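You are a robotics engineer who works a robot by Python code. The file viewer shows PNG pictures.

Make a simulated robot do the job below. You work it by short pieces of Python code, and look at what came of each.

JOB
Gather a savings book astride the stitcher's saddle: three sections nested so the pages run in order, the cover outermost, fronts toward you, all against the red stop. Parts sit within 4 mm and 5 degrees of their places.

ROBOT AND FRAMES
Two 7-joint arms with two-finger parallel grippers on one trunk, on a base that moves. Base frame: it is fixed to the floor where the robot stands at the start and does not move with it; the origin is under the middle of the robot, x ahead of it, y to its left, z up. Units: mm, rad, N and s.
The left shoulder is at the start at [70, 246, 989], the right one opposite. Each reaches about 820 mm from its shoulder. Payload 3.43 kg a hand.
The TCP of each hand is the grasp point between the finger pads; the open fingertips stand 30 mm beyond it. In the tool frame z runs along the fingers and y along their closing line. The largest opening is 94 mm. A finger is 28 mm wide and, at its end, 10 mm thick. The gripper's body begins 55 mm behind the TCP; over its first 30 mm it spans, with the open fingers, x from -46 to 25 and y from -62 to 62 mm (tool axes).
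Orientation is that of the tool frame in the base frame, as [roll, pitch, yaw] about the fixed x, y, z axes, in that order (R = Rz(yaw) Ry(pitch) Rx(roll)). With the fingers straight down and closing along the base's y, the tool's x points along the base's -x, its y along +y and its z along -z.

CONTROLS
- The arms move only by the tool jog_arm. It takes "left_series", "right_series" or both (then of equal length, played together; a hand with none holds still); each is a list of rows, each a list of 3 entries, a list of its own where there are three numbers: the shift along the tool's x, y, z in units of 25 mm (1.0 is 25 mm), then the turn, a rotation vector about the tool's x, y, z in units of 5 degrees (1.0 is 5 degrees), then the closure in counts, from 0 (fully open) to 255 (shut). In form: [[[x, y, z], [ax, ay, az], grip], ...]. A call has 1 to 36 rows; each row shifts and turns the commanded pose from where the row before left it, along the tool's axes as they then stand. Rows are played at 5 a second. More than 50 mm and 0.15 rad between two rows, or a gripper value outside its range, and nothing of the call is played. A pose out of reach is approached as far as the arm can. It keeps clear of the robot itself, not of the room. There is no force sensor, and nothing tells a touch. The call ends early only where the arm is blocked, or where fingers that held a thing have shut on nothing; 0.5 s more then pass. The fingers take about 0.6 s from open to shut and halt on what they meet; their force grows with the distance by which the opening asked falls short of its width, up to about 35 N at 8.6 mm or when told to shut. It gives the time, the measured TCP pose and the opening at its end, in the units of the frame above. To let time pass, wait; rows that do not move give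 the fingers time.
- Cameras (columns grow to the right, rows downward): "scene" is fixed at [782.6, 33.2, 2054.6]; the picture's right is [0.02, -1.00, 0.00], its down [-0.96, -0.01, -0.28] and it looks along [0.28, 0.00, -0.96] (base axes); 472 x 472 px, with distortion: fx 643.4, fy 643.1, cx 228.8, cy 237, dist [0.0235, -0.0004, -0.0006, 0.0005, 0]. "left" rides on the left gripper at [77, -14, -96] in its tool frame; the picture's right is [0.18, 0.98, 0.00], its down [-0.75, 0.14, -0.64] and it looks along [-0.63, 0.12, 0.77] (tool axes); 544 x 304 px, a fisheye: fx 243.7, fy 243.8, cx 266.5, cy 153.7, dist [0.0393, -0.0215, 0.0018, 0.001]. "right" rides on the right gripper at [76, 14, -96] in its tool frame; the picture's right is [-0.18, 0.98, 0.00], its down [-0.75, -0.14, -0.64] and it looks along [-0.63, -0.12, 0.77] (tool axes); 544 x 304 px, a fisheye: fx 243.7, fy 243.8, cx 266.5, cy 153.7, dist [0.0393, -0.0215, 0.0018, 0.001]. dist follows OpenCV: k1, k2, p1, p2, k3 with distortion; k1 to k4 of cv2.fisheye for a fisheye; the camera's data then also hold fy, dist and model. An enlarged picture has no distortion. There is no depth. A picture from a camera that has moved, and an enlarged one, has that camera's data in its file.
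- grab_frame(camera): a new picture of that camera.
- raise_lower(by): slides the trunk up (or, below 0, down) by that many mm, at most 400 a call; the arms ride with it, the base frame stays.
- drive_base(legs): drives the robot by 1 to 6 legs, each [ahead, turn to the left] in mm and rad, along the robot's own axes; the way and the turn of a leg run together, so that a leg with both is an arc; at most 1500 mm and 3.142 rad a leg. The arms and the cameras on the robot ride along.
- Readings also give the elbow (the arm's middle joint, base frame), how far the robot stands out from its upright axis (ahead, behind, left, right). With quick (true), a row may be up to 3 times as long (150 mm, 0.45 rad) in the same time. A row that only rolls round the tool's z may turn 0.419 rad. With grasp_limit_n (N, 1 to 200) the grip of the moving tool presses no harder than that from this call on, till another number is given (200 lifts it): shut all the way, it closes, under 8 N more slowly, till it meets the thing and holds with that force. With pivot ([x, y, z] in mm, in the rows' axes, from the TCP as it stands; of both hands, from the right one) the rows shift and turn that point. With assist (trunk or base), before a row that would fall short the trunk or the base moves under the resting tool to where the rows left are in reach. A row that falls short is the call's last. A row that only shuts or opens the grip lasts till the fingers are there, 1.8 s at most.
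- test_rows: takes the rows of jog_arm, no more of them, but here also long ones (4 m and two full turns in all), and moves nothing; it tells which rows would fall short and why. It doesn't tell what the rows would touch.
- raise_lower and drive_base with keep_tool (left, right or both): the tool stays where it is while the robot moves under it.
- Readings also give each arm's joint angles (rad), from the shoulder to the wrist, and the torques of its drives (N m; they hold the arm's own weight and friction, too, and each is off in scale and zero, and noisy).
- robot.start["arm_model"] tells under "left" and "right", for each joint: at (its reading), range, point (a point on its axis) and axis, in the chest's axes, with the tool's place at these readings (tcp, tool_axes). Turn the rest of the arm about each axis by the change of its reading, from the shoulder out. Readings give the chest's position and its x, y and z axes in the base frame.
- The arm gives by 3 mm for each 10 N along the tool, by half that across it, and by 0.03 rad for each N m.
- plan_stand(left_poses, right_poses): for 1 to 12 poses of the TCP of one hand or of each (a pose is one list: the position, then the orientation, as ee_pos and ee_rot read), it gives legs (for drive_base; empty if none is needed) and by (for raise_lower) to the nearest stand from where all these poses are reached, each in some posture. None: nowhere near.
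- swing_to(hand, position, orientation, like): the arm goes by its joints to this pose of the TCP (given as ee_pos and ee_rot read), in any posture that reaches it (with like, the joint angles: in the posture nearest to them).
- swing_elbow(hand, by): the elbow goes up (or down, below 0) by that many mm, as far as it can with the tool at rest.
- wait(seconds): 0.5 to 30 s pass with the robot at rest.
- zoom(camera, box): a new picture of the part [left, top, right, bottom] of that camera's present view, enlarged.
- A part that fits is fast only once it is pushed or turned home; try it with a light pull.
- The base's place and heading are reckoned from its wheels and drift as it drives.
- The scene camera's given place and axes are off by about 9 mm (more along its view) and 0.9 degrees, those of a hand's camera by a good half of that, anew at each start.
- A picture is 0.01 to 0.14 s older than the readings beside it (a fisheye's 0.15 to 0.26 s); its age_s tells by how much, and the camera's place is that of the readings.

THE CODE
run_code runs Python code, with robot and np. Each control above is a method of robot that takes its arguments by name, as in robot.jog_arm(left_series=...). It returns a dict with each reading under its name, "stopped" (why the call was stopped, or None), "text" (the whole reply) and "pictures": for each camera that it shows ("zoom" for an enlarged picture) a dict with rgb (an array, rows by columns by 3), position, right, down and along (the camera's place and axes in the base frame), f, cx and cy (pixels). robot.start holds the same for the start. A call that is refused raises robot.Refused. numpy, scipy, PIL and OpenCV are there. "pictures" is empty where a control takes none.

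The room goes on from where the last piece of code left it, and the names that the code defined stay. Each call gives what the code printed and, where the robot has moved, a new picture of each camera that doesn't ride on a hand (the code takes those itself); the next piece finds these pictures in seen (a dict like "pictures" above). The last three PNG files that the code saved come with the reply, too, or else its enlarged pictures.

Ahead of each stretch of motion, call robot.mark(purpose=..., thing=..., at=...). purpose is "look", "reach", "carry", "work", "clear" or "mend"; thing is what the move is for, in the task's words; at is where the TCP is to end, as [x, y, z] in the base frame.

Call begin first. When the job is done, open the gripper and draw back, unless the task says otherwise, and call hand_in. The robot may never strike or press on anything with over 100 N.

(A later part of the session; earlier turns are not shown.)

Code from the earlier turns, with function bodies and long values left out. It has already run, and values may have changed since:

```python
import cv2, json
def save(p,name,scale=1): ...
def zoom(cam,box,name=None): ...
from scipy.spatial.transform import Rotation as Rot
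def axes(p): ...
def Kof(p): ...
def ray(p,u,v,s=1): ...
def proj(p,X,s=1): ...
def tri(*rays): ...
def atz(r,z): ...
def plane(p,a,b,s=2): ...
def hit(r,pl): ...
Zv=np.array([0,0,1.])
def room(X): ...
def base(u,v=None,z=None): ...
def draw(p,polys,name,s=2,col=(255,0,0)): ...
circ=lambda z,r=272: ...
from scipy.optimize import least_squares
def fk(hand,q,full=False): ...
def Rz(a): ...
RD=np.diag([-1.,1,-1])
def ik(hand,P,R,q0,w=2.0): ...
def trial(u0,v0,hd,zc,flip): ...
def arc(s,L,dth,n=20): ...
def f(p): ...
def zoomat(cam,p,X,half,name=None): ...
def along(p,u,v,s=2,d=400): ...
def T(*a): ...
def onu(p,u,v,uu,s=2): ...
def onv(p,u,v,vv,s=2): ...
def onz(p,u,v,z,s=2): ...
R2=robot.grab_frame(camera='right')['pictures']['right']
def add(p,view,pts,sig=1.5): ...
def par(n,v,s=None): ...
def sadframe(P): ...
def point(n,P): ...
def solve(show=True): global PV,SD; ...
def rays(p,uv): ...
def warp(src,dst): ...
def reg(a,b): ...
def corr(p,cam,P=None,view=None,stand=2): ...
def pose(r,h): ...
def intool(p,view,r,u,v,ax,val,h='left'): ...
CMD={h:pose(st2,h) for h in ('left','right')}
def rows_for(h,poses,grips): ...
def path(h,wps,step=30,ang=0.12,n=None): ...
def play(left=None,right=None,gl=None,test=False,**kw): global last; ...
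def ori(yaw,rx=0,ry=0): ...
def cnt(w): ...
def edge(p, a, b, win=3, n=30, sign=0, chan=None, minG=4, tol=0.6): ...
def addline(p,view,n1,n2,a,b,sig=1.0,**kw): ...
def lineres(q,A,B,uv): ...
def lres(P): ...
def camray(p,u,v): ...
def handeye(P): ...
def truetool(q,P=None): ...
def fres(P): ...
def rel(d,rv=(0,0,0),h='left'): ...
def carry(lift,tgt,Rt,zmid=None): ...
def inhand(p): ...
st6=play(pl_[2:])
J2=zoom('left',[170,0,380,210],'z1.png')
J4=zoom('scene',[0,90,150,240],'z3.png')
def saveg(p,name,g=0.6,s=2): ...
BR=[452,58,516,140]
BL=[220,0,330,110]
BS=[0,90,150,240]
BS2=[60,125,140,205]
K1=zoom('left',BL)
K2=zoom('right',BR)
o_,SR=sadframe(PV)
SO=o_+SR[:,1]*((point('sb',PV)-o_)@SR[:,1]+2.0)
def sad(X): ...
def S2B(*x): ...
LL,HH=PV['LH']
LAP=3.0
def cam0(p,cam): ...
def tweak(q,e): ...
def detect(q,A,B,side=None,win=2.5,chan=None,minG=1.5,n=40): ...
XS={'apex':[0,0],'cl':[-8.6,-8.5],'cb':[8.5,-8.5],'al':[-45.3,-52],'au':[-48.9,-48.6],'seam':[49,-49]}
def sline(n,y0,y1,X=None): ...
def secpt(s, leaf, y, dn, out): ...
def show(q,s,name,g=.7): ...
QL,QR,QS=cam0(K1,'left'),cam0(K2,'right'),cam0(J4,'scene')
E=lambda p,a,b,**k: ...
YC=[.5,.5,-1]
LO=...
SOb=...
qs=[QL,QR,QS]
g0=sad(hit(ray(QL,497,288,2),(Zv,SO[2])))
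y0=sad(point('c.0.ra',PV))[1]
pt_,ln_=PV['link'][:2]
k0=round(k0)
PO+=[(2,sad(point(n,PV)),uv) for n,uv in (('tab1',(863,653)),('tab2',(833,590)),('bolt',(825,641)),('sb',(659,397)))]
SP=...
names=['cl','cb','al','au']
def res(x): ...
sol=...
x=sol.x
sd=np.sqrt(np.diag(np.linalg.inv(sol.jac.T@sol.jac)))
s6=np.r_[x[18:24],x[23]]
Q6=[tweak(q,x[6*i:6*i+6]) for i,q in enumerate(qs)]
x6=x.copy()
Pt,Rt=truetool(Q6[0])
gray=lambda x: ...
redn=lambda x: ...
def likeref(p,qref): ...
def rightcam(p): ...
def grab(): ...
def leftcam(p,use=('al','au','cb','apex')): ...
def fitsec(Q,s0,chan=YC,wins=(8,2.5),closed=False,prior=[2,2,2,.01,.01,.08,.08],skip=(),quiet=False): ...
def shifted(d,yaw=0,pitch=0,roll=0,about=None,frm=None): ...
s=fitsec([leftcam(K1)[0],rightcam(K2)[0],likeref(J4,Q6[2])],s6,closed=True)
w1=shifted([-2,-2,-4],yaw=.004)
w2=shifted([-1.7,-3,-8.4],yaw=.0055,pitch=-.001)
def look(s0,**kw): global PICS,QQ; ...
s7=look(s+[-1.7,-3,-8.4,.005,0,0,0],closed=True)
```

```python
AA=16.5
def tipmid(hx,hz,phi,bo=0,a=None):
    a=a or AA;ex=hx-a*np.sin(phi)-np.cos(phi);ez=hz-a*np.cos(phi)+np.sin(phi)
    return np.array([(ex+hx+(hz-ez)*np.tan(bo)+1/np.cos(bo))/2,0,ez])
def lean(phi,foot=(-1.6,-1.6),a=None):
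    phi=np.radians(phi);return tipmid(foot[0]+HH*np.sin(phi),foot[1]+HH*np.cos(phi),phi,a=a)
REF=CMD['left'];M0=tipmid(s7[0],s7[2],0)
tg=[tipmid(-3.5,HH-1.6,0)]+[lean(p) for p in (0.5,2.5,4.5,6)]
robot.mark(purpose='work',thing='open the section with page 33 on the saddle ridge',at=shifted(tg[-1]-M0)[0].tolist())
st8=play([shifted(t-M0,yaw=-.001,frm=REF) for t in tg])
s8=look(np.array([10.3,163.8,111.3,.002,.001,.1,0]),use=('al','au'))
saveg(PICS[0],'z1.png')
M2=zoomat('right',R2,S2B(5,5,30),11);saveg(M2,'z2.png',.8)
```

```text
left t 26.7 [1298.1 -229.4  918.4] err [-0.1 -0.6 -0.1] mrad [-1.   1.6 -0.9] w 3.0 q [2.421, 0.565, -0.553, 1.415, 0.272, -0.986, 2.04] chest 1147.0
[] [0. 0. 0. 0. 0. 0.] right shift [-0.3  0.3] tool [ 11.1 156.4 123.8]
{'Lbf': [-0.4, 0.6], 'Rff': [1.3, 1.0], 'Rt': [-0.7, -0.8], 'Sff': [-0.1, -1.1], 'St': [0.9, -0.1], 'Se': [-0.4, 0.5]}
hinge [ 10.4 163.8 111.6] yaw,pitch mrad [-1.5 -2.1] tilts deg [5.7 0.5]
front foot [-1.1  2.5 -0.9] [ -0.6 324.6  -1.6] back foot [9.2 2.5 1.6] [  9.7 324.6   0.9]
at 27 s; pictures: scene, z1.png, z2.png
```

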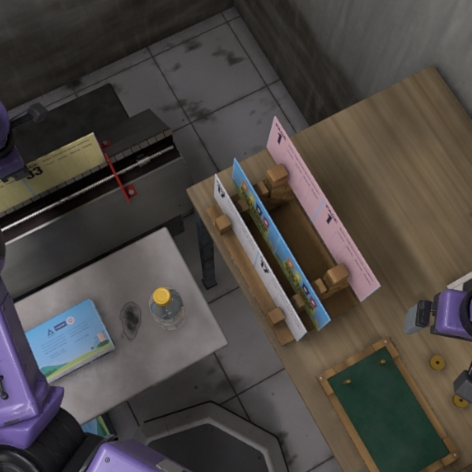

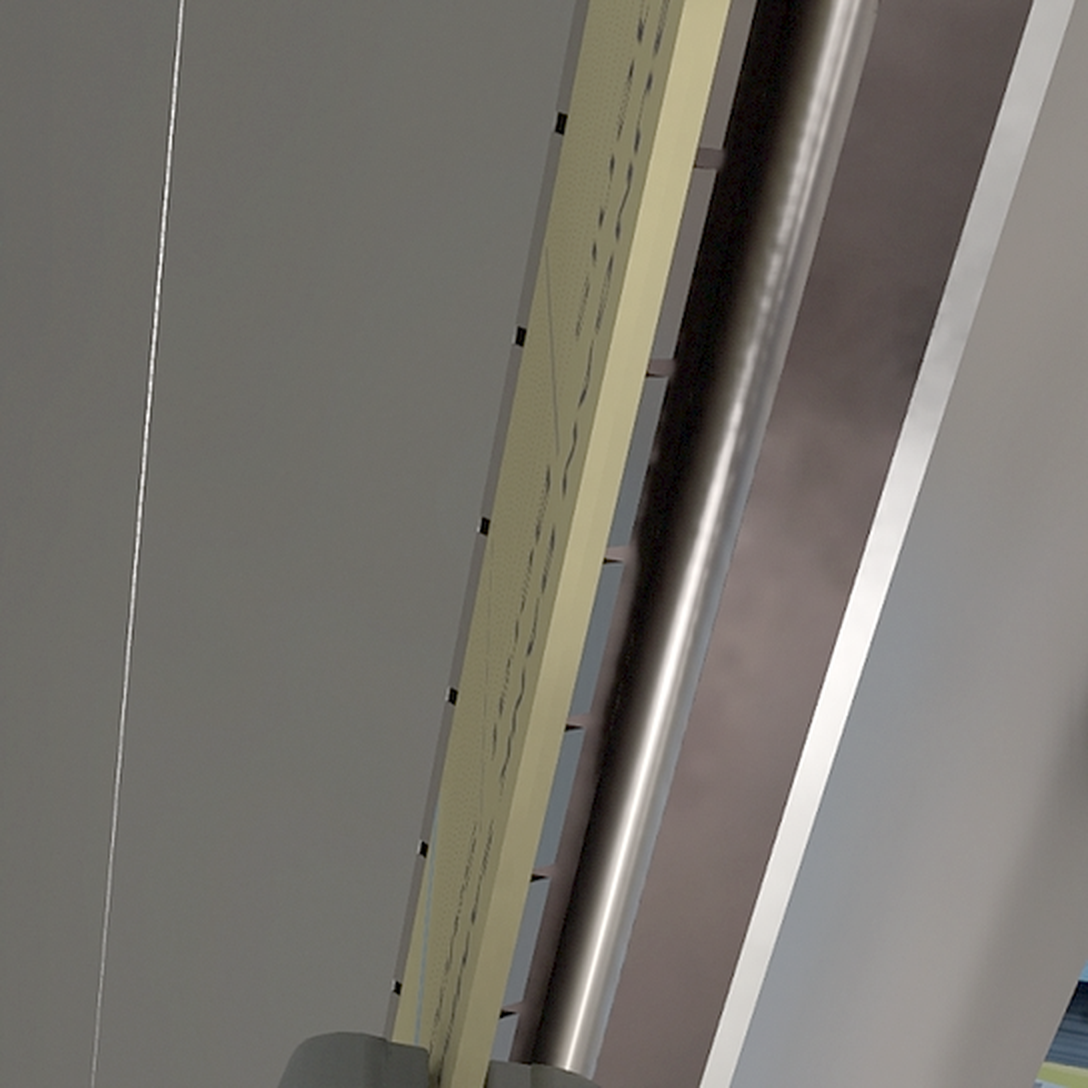

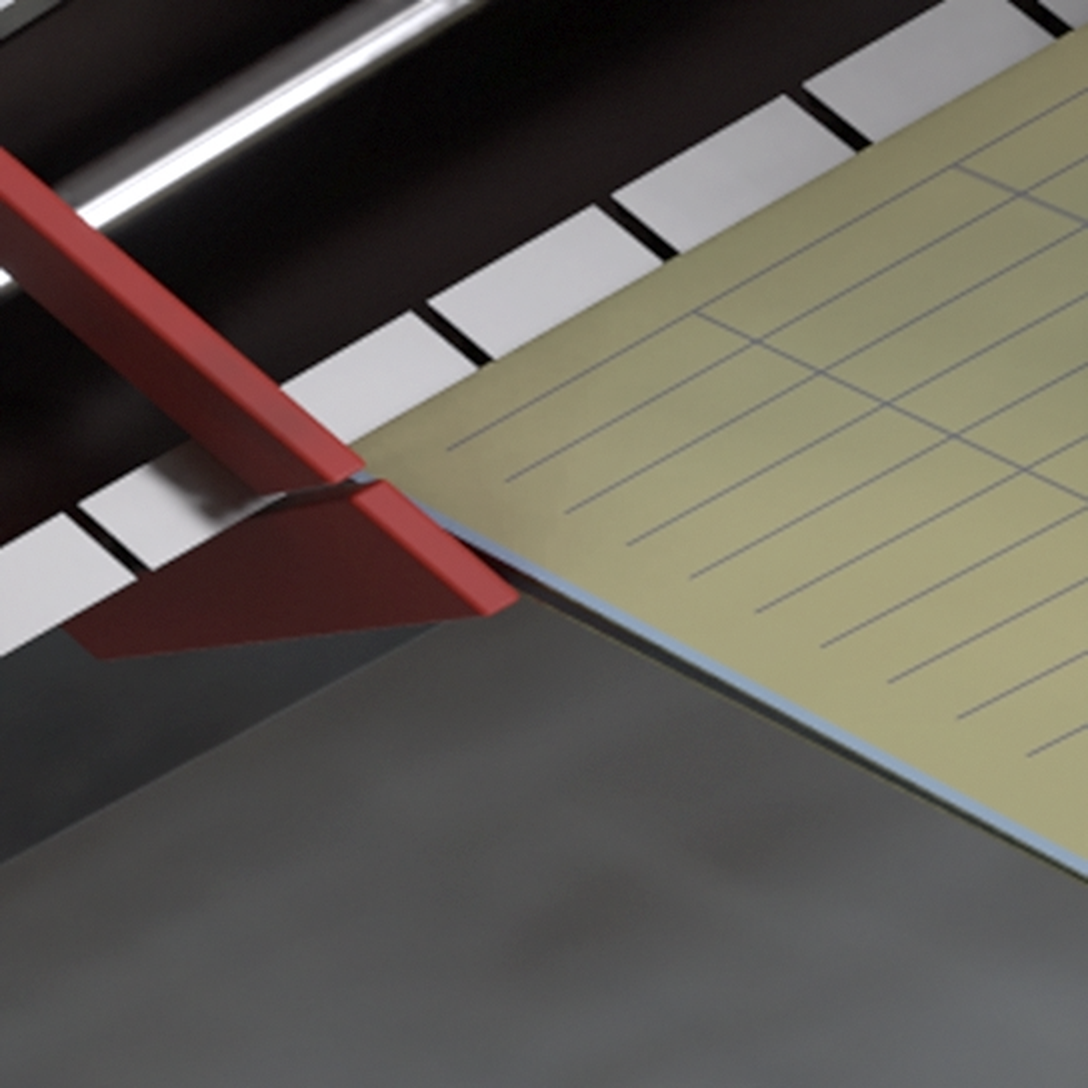

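```python
def leftcam(p,use=('al','au')):
    q0=tweak(cam0(p,'left'),x6[:6]);q=q0
    for ns,win in (([n for n in ('al','au') if n in use],18),(use,3)):
        ob=[]
        for n in ns:
            uv=detect(q,*sline(n,60,225),side={'al':[-1,0,0],'au':[1,0,0]}.get(n),win=win,minG=.8)
            if uv is not None: ob.append((n,uv))
        e=least_squares(lambda e:np.concatenate([e/([.6]*3+[.003]*3)]+[lineres(tweak(q0,e),*[S2B(X) for X in sline(n,0,300)],uv)/.6 for n,uv in ob]),np.zeros(6),x_scale='jac',loss='soft_l1',f_scale=2)
        q=tweak(q0,e.x)
    return q,[n for n,_ in ob],e.fun
tg=[lean(p,(-f_,-f_)) for p,f_ in ((8,2.8),(11,4),(15,4.8),(19,5.4),(23,6),(27,6.5),(30,7))]
st9=play([shifted(t-M0,yaw=0,frm=REF) for t in tg])
s9=look(np.array([-7+HH*.5,163.8,-7+HH*.866,0,0,np.radians(30),0]),use=('al','au','cl'))
saveg(PICS[0],'z1.png')
N1=zoom('left',[235,100,305,170]);saveg(N1,'z2.png',.55)
N2=zoom('scene',[0,70,160,230],'z3.png')
```

```text
left t 28.9 [1334.5 -229.9  902.2] err [ 0.1 -1.6  1.1] mrad [-1.   1.6 -1.9] w 11.0 q [2.269, 0.648, -0.48, 1.192, 0.305, -1.073, 2.049] chest 1147.0
['al', 'cl'] [ 3.1 -0.   0.5  0.6 -0.5 -1.7 -0.8 -0.9  0.   2.3] right shift [0. 0.] tool [ 45.2 157.3 106. ]
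{'Lbf': [-0.0, 0.1], 'Lff': [0.5, -0.2], 'Rff': [-1.2, -1.0], 'Rt': [1.5, 1.7], 'Sff': [-1.4, -0.7], 'St': [0.0, 0.2], 'Se': [-0.5, 0.6]}
hinge [ 51.2 164.2  91.1] yaw,pitch mrad [ 0.5 -3.4] tilts deg [30.6  1.2]
front foot [-6.4  2.8 -6. ] [ -6.5 324.9  -7.1] back foot [ 49.    2.7 -18.7] [ 48.8 324.9 -19.8]
at 29 s; pictures: scene, z1.png, z2.png, z3.png
```

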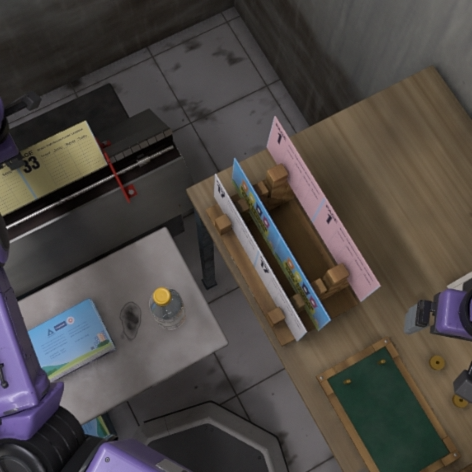

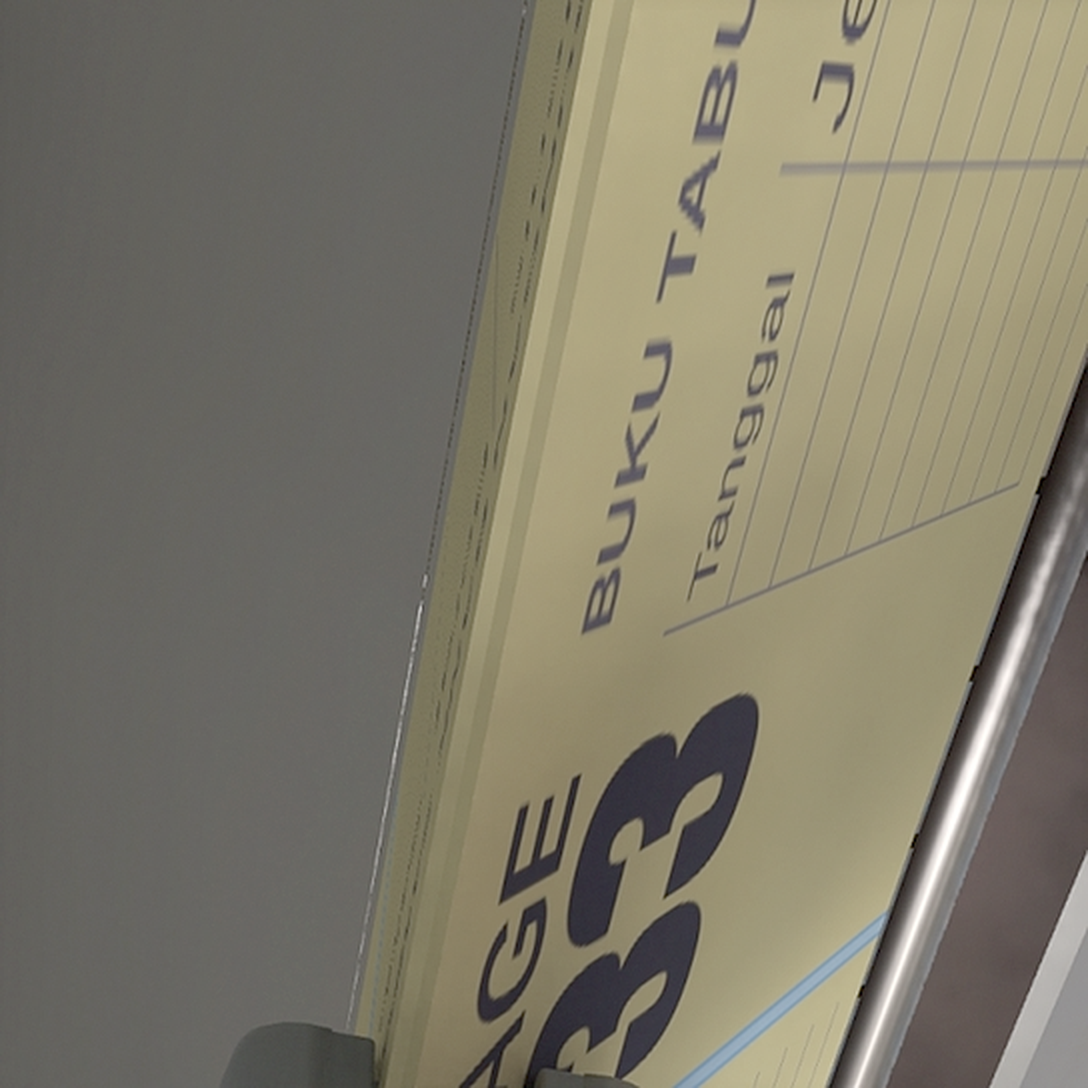

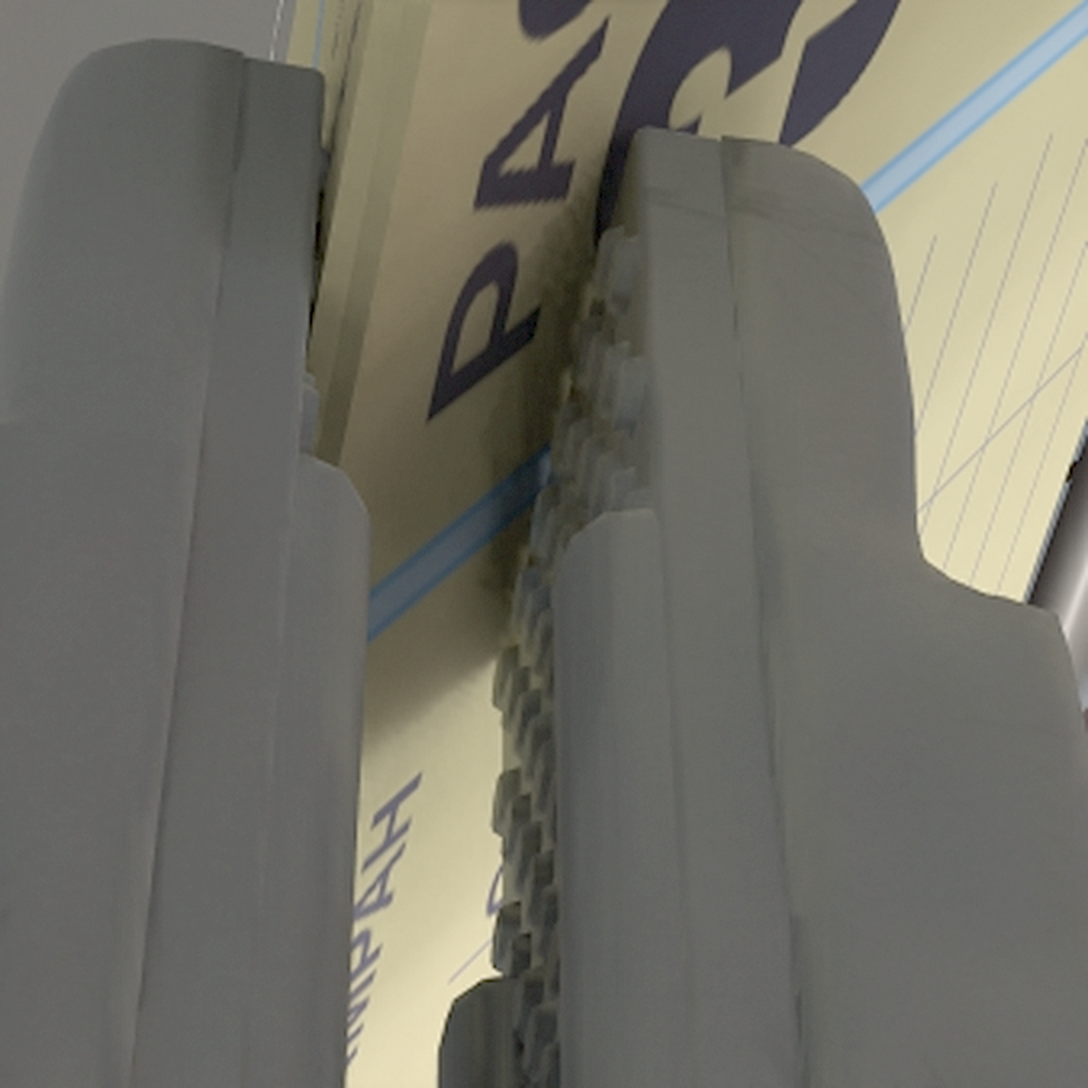

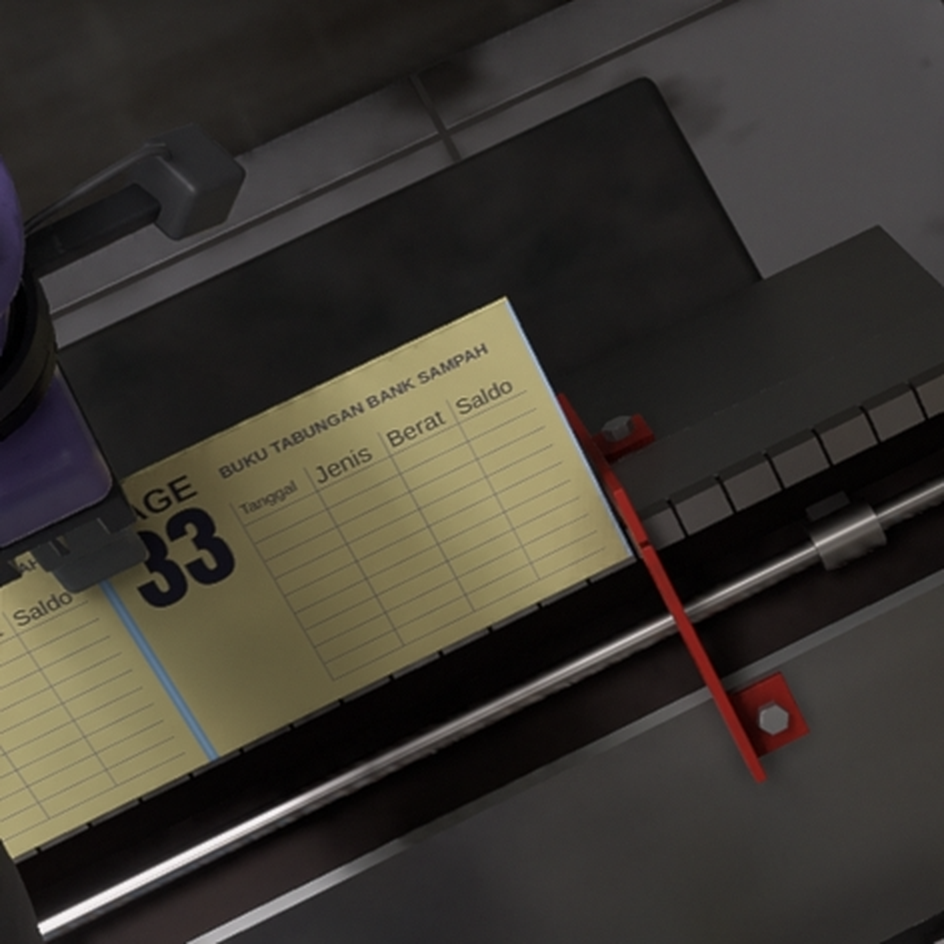

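```python
def backang(hx,hz,top=0):
    d=(hx+hz-top)/np.sqrt(2)/(HH-LAP)
    return 0. if d>=np.sqrt(.5) else np.pi/4-np.arcsin(d)
def polar(phi,rho,a):
    phi=np.radians(phi);hx,hz=rho*np.sin(phi),rho*np.cos(phi)
    return tipmid(hx,hz,max(phi,np.arctan2(hx+8.6,hz+8.6)),backang(hx,hz),a)
REF=CMD['left'];M0=tipmid(s9[0],s9[2],s9[5],0,18.3)
tg=[polar(p,r_,18.3) for p,r_ in ((32,102.5),(36,99),(40,95),(44,90),(47,84),(48,77),(48.5,70),(49,63),(49,57),(49,53))]
st10=play([shifted(t-M0,pitch=.002,frm=REF) for t in tg])
hx,hz=53*np.sin(np.radians(49)),53*np.cos(np.radians(49))
s10=look(np.array([hx,164,hz,0,0,np.radians(49),-backang(hx,hz)]),use=())
N0=zoom('left',[170,0,380,210]);saveg(N0,'z1.png',.6)
saveg(PICS[1],'z2.png',.8);saveg(PICS[2],'z3.png',.8)
```

```text
STOPPED time: 31.9
left_ee_pos: [1265.2, 449.9, 848.4]
left_ee_rot: [-3.14, 0.0, -1.047]
left_width: 0.8
left_joint angles: [2.168, 0.677, -0.415, 1.216, 0.265, -0.942, 2.016]
left_joint torques: [13.53, -6.37, -0.33, -6.31, -0.32, 0.29, -0.13]
left_elbow: [1014.2, 363.9, 1251.0]
right_ee_pos: [925.3, -258.5, 1201.1]
right_ee_rot: [-3.137, 0.0, 2.972]
right_width: 93.8
right_joint angles: [2.7, 0.536, 0.824, 1.663, 1.859, 1.88, 2.993]
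right_joint torques: [12.31, -1.26, 5.22, -5.52, 0.01, 0.01, -0.14]
right_elbow: [599.4, -335.0, 1378.0]
left joints allow a turn about the tool's z of: [5.76, -1.222]
trunk travel left (down, up): [-729.0, 111.0]
robot x, y, heading: [585.6, 89.9, -0.458]
stands out: [549.0, 272.0, 682.0, 455.0]
chest position: [584.7, 92.3, 1146.9]
chest axes: [[0.8968, -0.4424, -0.0002], [0.4424, 0.8968, -0.0001], [0.0002, 0.0, 1.0]]
stopped in row 10 (left hand): the held thing left the tool; the commanded pose is now the measured one
left t 31.9 [1323.  -229.8  848.4] err [ 0.3 -1.3 -0.4] mrad [-1.  -1.6 -3.9] w 0.8 q [2.168, 0.677, -0.415, 1.216, 0.265, -0.942, 2.016] chest 1146.9
[] [0. 0. 0. 0. 0. 0.] right shift [0.  0.2] tool [ 34.4 157.4  54.5]
{'Lbf': [-0.0, 0.0], 'Rff': [-0.3, -0.0], 'Sff': [-0.0, 0.1], 'Se': [0.9, -1.0]}
hinge [ 38.8 163.5  30.5] yaw,pitch mrad [-1.9 -4.6] tilts deg [ 39.  -17.6]
front foot [-32.9   2.1 -56.8] [-32.3 324.3 -58.3] back foot [ 71.8   1.9 -74. ] [ 72.4 324.  -75.4]
at 32 s; pictures: scene, z1.png, z2.png, z3.png
```

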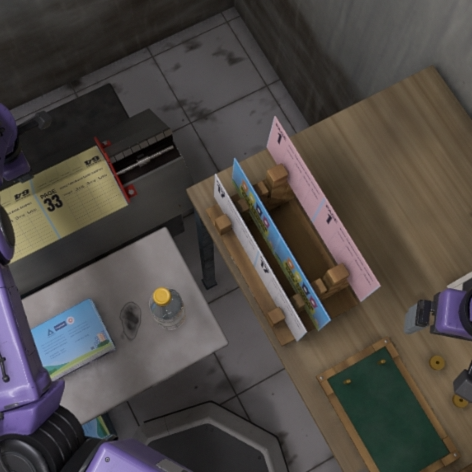

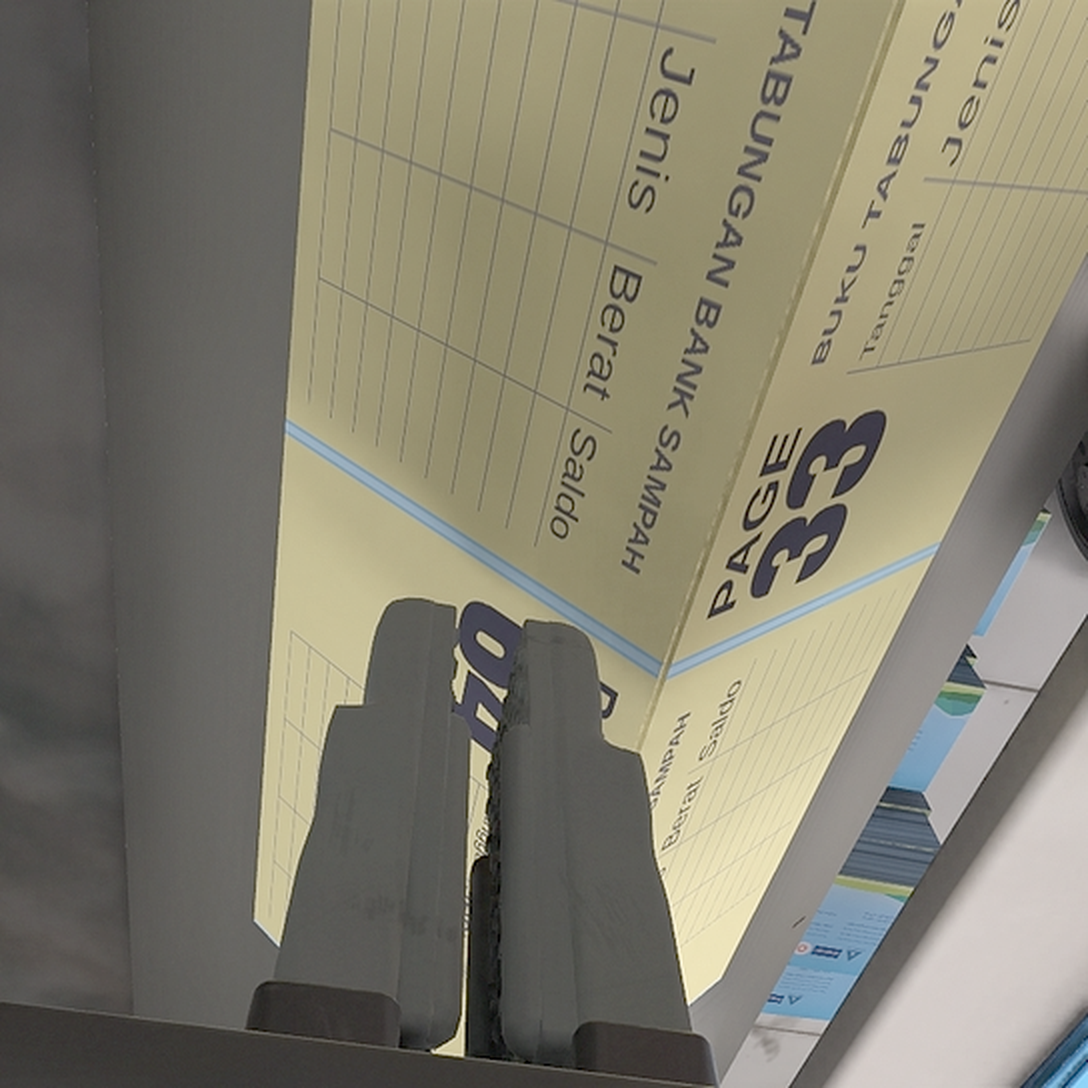

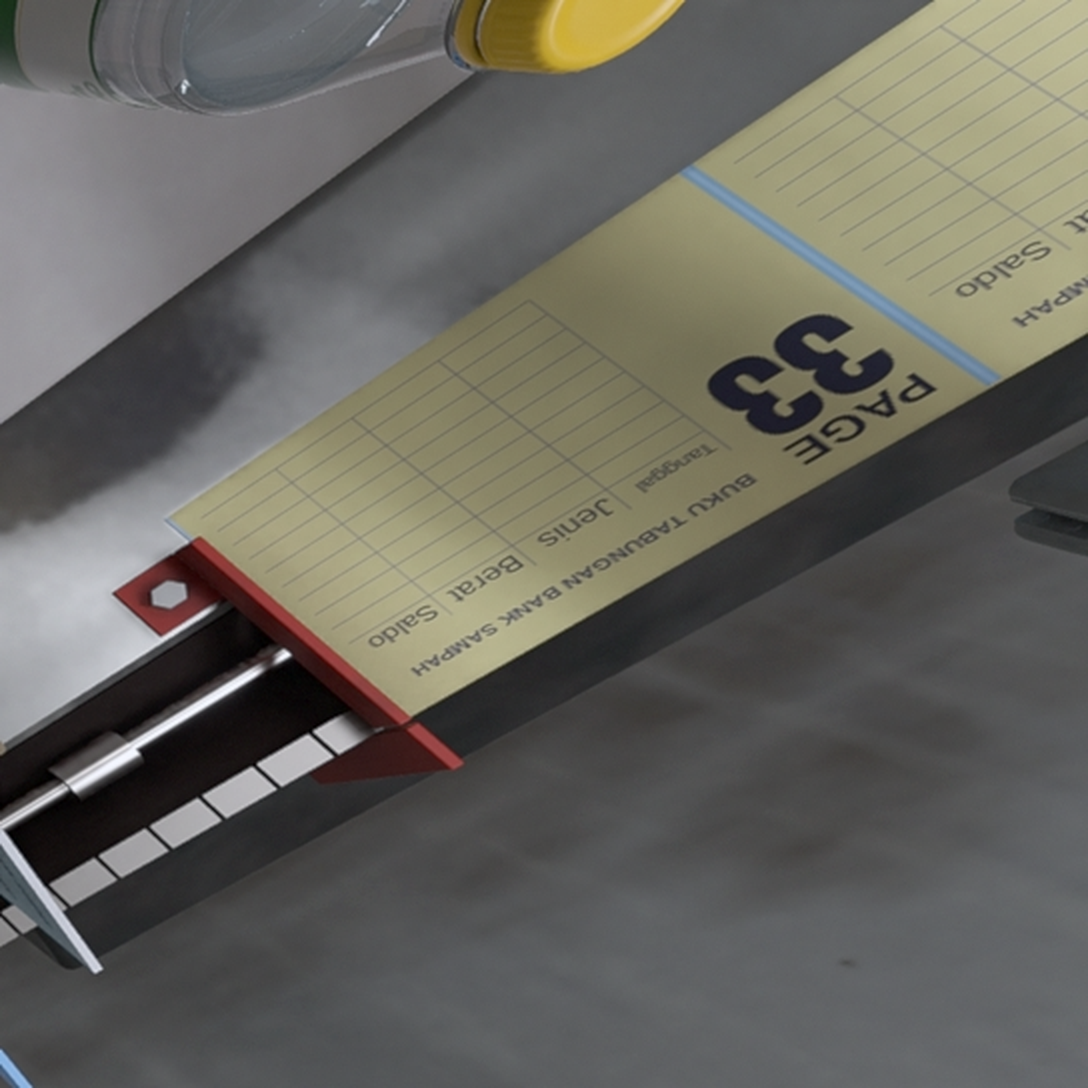

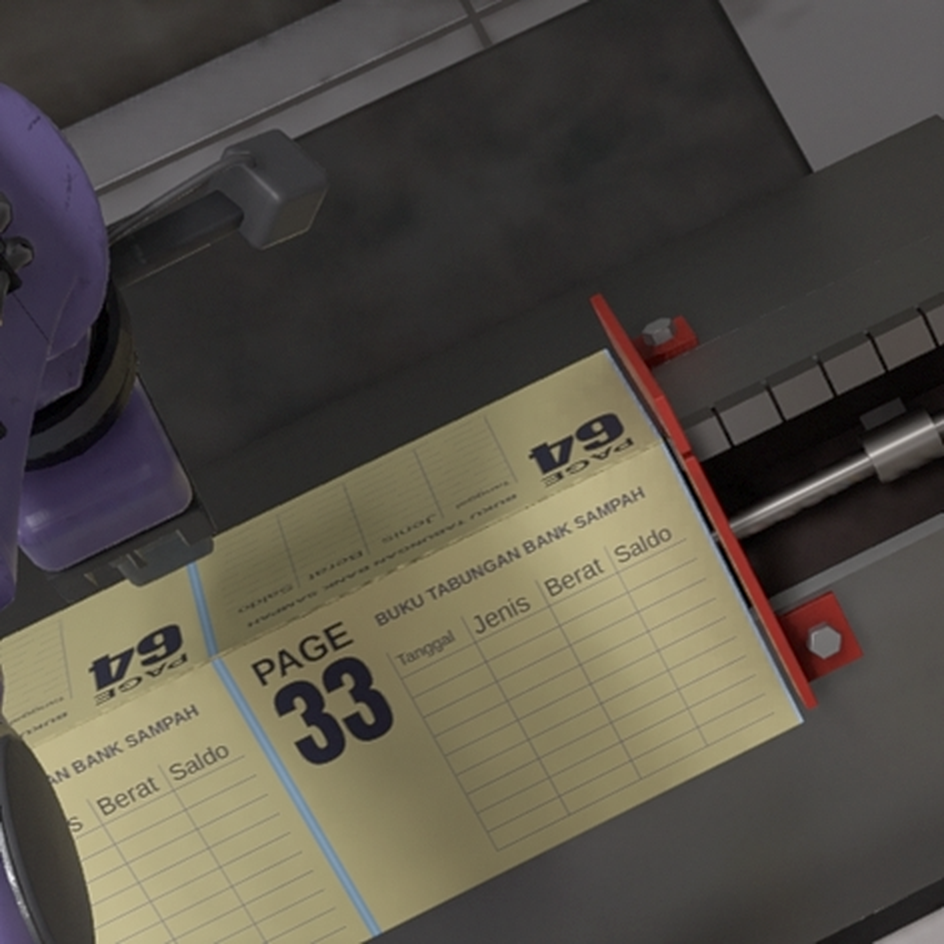

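```python
CMD['left']=pose(st10,'left')
PICS=grab();QQ=[leftcam(PICS[0],())[0],rightcam(PICS[1])[0],likeref(PICS[2],Q6[2])]
def seated(Q,z0,chan=YC,y0=2.5,ymax=50):
    s0=np.array([0,y0+LL/2,z0,0,0,np.pi/4,-np.pi/4]);s=s0.copy()
    for win in (4,2):
        ob=[]
        for n,i,a,b,c in [('Rff',1,('f',-150,HH,1),('f',50,HH,1),('f',-150,HH/2,1)),('Rt',1,('f',-140,0,1),('f',-10,0,1),('f',-140,30,1)),('Sff',2,('f',-155,HH,0),('f',-10,HH,0),('f',-155,HH/2,0)),('Sbf',2,('b',-155,HH-LAP,1),('b',-40,HH-LAP,1),('b',-155,HH/2,1)),('Se',2,('f',-LL/2,20,1),('f',-LL/2,HH-3,1),('f',0,20,1)),('Seb',2,('b',-LL/2,20,1),('b',-LL/2,HH-8,1),('b',0,20,1))]:
            A,B,C=[secpt(s,*k) for k in (a,b,c)]
            uv=detect(Q[i],A,B,side=(C-A)/np.linalg.norm(C-A),win=win,chan=[0,0,1] if n[:2]=='Se' else chan,minG=2)
            if uv is not None:ob.append((n,i,a,b,uv))
        r_=least_squares(lambda x:np.concatenate([(x-s0)/[2,3,2,.01,.01,.02,.02]]+[lineres(Q[i],S2B(secpt(x,*a)),S2B(secpt(x,*b)),uv)/.7 for n,i,a,b,uv in ob]),s,x_scale='jac');s=r_.x
    print([o[0] for o in ob],r_.fun[7:],'\nhinge',s[:3],'gap',round(s[1]-LL/2,2),'mrad',1000*s[3:5],'tilts',np.degrees(s[5:]));return s
sY=seated(QQ,0);PY=PICS
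O1=zoom('scene',BS2,'z1.png')
O2=zoom('left',[300,20,380,100]);saveg(O2,'z2.png',.9)
```

```text
['Rff', 'Rt', 'Sff', 'Sbf', 'Se', 'Seb'] [-1.3 -1.6  1.1  1.3 -0.2  0.5 -0.1  0.2 -0.7  0.5  0.1 -0.4] 
hinge [ -2.3 163.9   2.6] gap 2.78 mrad [ 0.1 -1.7] tilts [ 43.8 -45.1]
at 32 s; pictures: z1.png, z2.png
```

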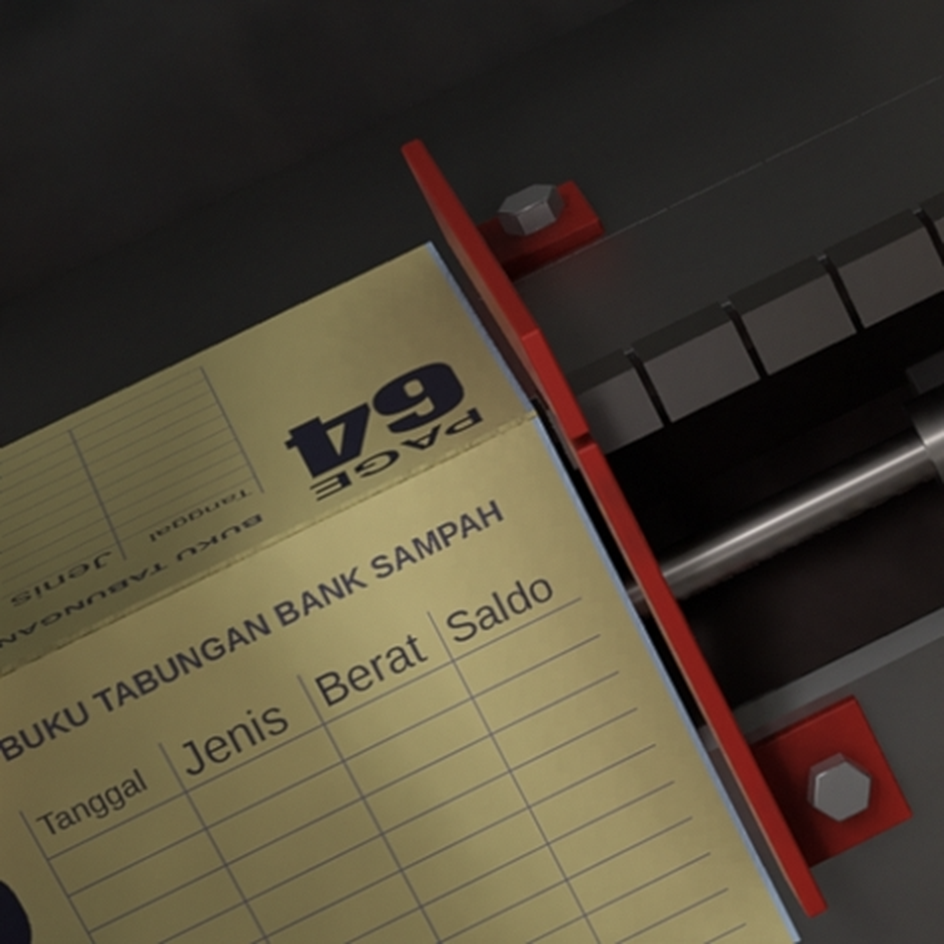

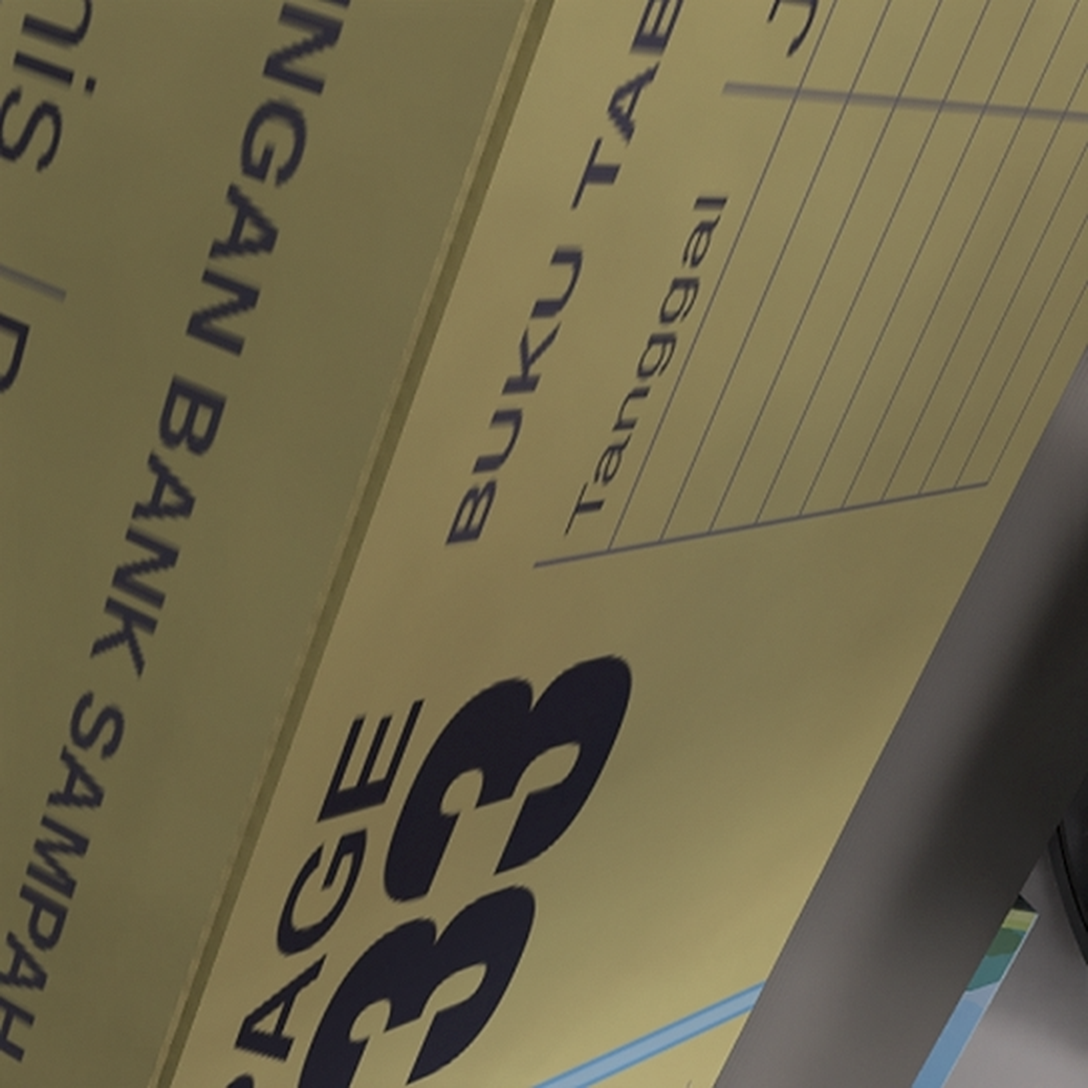

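```python
BW=[150,0,400,210]
def samepose(p,q,cam='left'):
    r_=cam0(p,cam);r_.update({n:q[n] for n in ('position','right','down','along')});return r_
qJ=samepose(J2,Q6[0])
nb=SR@np.array([1,0,1.])/np.sqrt(2);nf=SR@np.array([-1,0,1.])/np.sqrt(2)
for nm,a,b,n_ in (('bb',(45,20),(112,980),nb),('ab',(958,140),(660,890),nf),('seam',(302,10),(272,560),nb)):
    e=edge(J2,a,b,win=4,minG=.7,n=60);X=[sad(hit(ray(qJ,*uv,2),(n_,n_@SO))) for uv in e[0]];print(nm,e,X)
    if nm!='seam':XS[nm]=np.mean(X,0)[[0,2]].tolist()
N3=zoom('left',[170,0,380,210])
def leftcam2(p,use=('bb','ab'),pr=[.8]*3+[.003]*3):
    q0=tweak(cam0(p,'left'),x6[:6]+[1.2,0,0,0,0,0]);q=q0
    for win in (9,3):
        ob=[]
        for n in use:
            uv=detect(q,*sline(n,100,480),win=win,minG=.6,n=50,side={'bb':[-1,0,0]}.get(n))
            if uv is not None: ob.append((n,uv))
        e=least_squares(lambda e:np.concatenate([e/pr]+[lineres(tweak(q0,e),*[S2B(X) for X in sline(n,0,300)],uv)/.6 for n,uv in ob]),np.zeros(6),x_scale='jac',loss='soft_l1',f_scale=2)
        q=tweak(q0,e.x)
    return q,[n for n,_ in ob],e.fun
qN,u_,f_=leftcam2(N3);print(u_,f_,sad(truetool(qN)[0]))
s_=np.array([0,163.9,0,0,0,np.pi/4,-np.pi/4])
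show(qN,s_,'z1.png');show(likeref(O1,Q6[2]),s_,'z2.png');show(QQ[1],s_,'z3.png')
```

```text
bb ([array([44.6, 69.1]), array([113.8, 979.9])], 53) [array([ 134.5,  129.1, -134.5]), array([ 135.2,  539.4, -135.2])]
ab ([array([952.3, 152.4]), array([655., 888.])], 49) [array([-133.3,   99.4, -133.3]), array([-133.7,  414.7, -133.7])]
seam ([array([299.7,  19.2]), array([271.1, 550.6])], 38) [array([ 50.3,  97.7, -50.3]), array([ 50.6, 225. , -50.6])]
['bb', 'ab'] [-1.   1.3 -2.4  1.9  0.8 -1.5 -0.9  0.7  0.8 -0.5] [ 33.9 156.2  56.1]
at 32 s; pictures: z1.png, z2.png, z3.png
```

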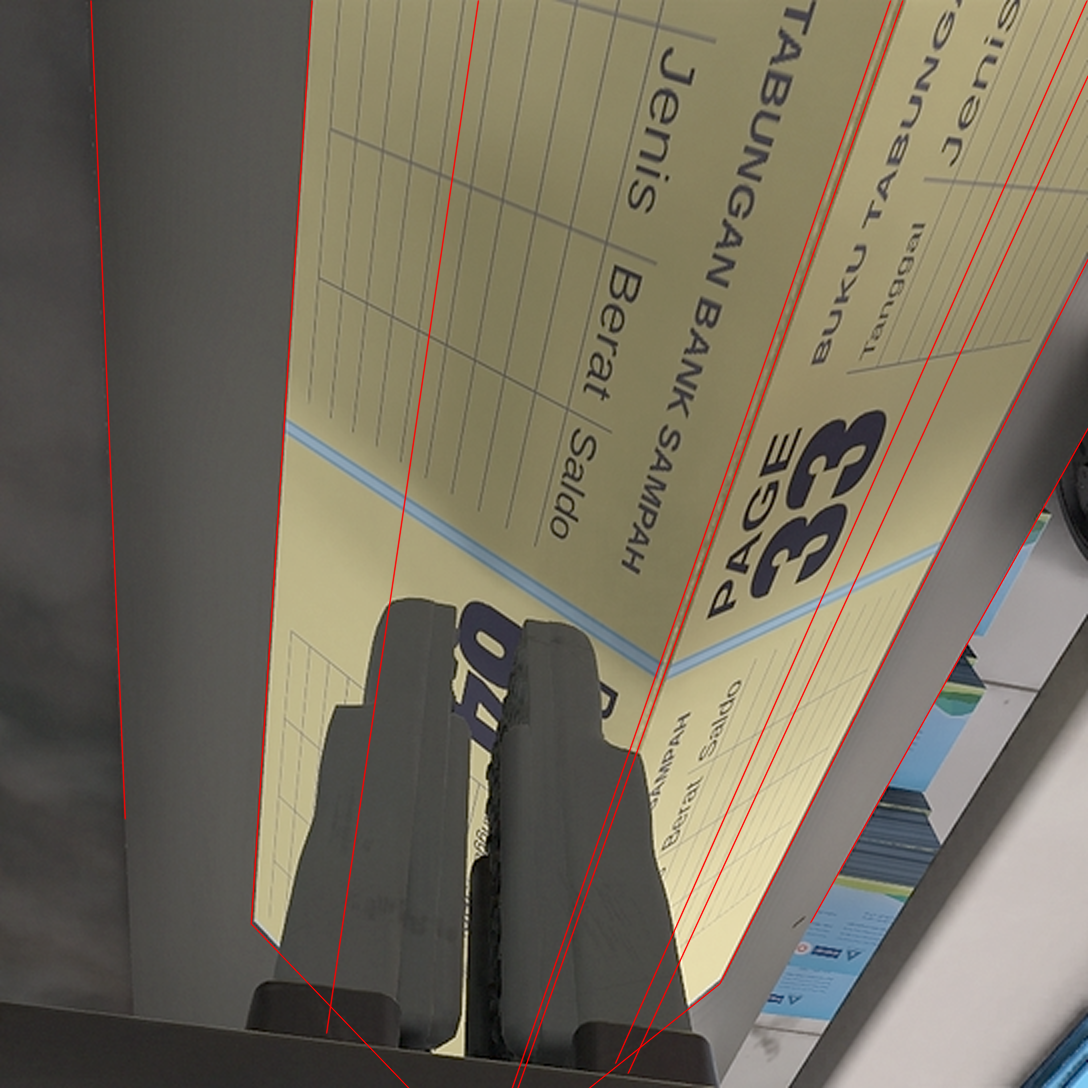

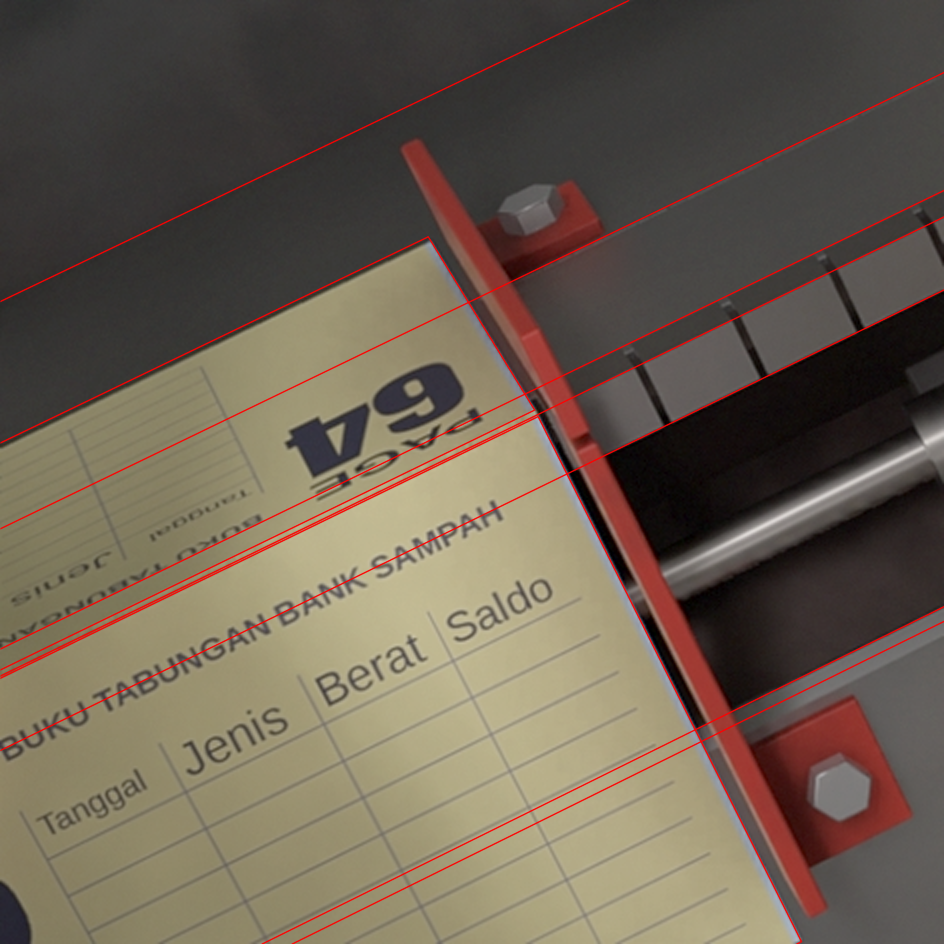

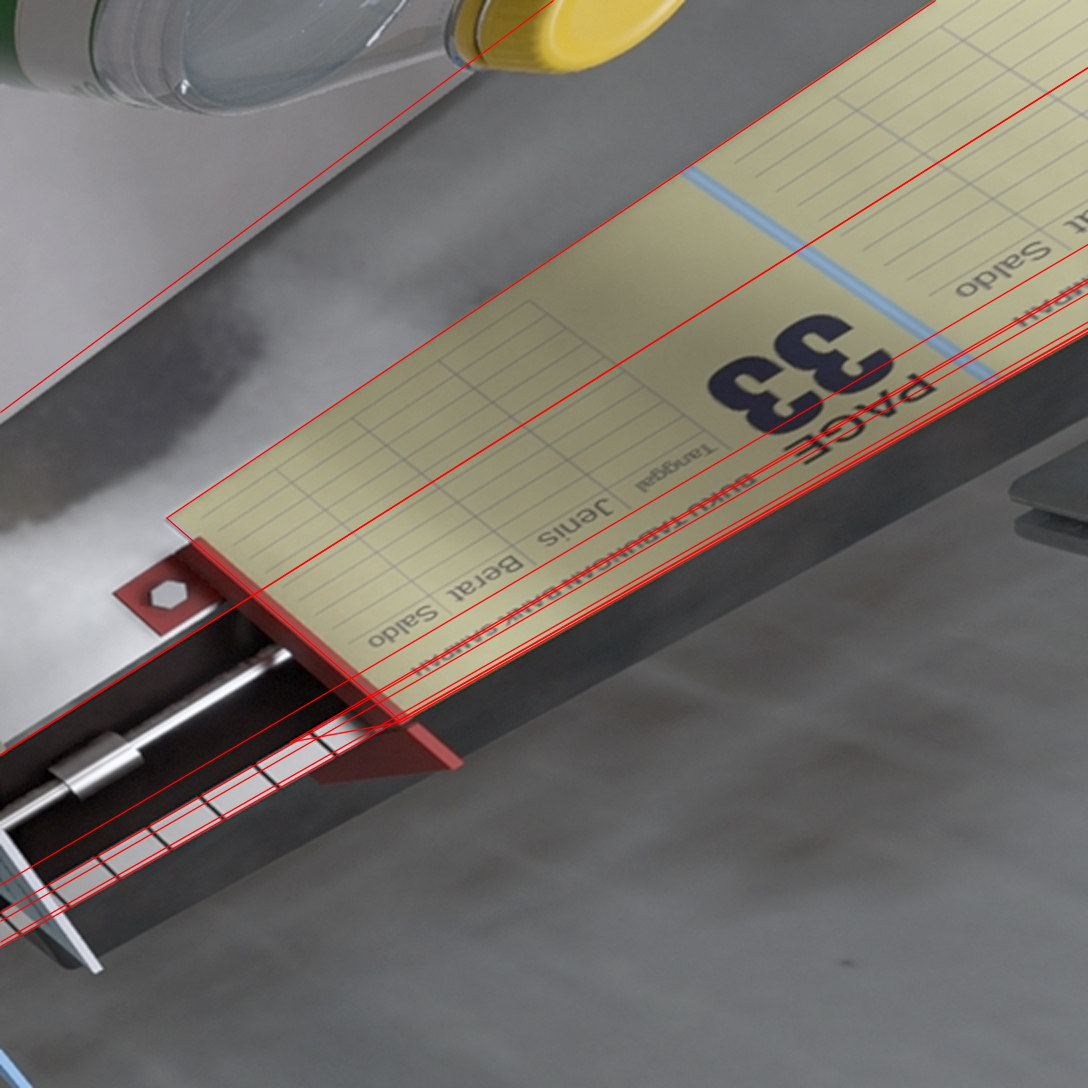

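```python
REF=CMD['left']
ps=[shifted(d,frm=REF) for d in ([-12,0,-3],[-25,0,-9],[-33,0,-17],[-34,0,-25],[-34,0,-29.5],[-34,0,-31.8],[-34,-2,-32],[-34,-4.5,-32])]
robot.mark(purpose='work',thing='slide the section with page 33 against the red stop',at=ps[-1][0].tolist())
st11=play(ps,gl=cnt(12))
PICS=grab();QQ=[None,rightcam(PICS[1])[0],likeref(PICS[2],Q6[2])];sY=seated(QQ,0,y0=1)
O1=zoom('scene',BS2,'z1.png');N0=zoom('left',[170,0,380,210]);saveg(N0,'z2.png',.7,1)
```

```text
left t 34.2 [1289.  -233.9  822.6] err [-0.1  0.9  6.2] mrad [ 0.1 -7.   1. ] w 13.4 q [2.171, 0.641, -0.421, 1.368, 0.241, -0.777, 1.976] chest 1148.5
['Rff', 'Rt', 'Sff', 'Sbf', 'Se', 'Seb'] [-1.3 -1.1  0.9  1.2 -0.1  0.2  0.   0.1 -0.4  0.3  0.  -0.2] 
hinge [ -2.4 163.7   2.4] gap 2.65 mrad [-0.  -0.6] tilts [ 44.3 -45.6]
at 34 s; pictures: scene, z1.png, z2.png
```

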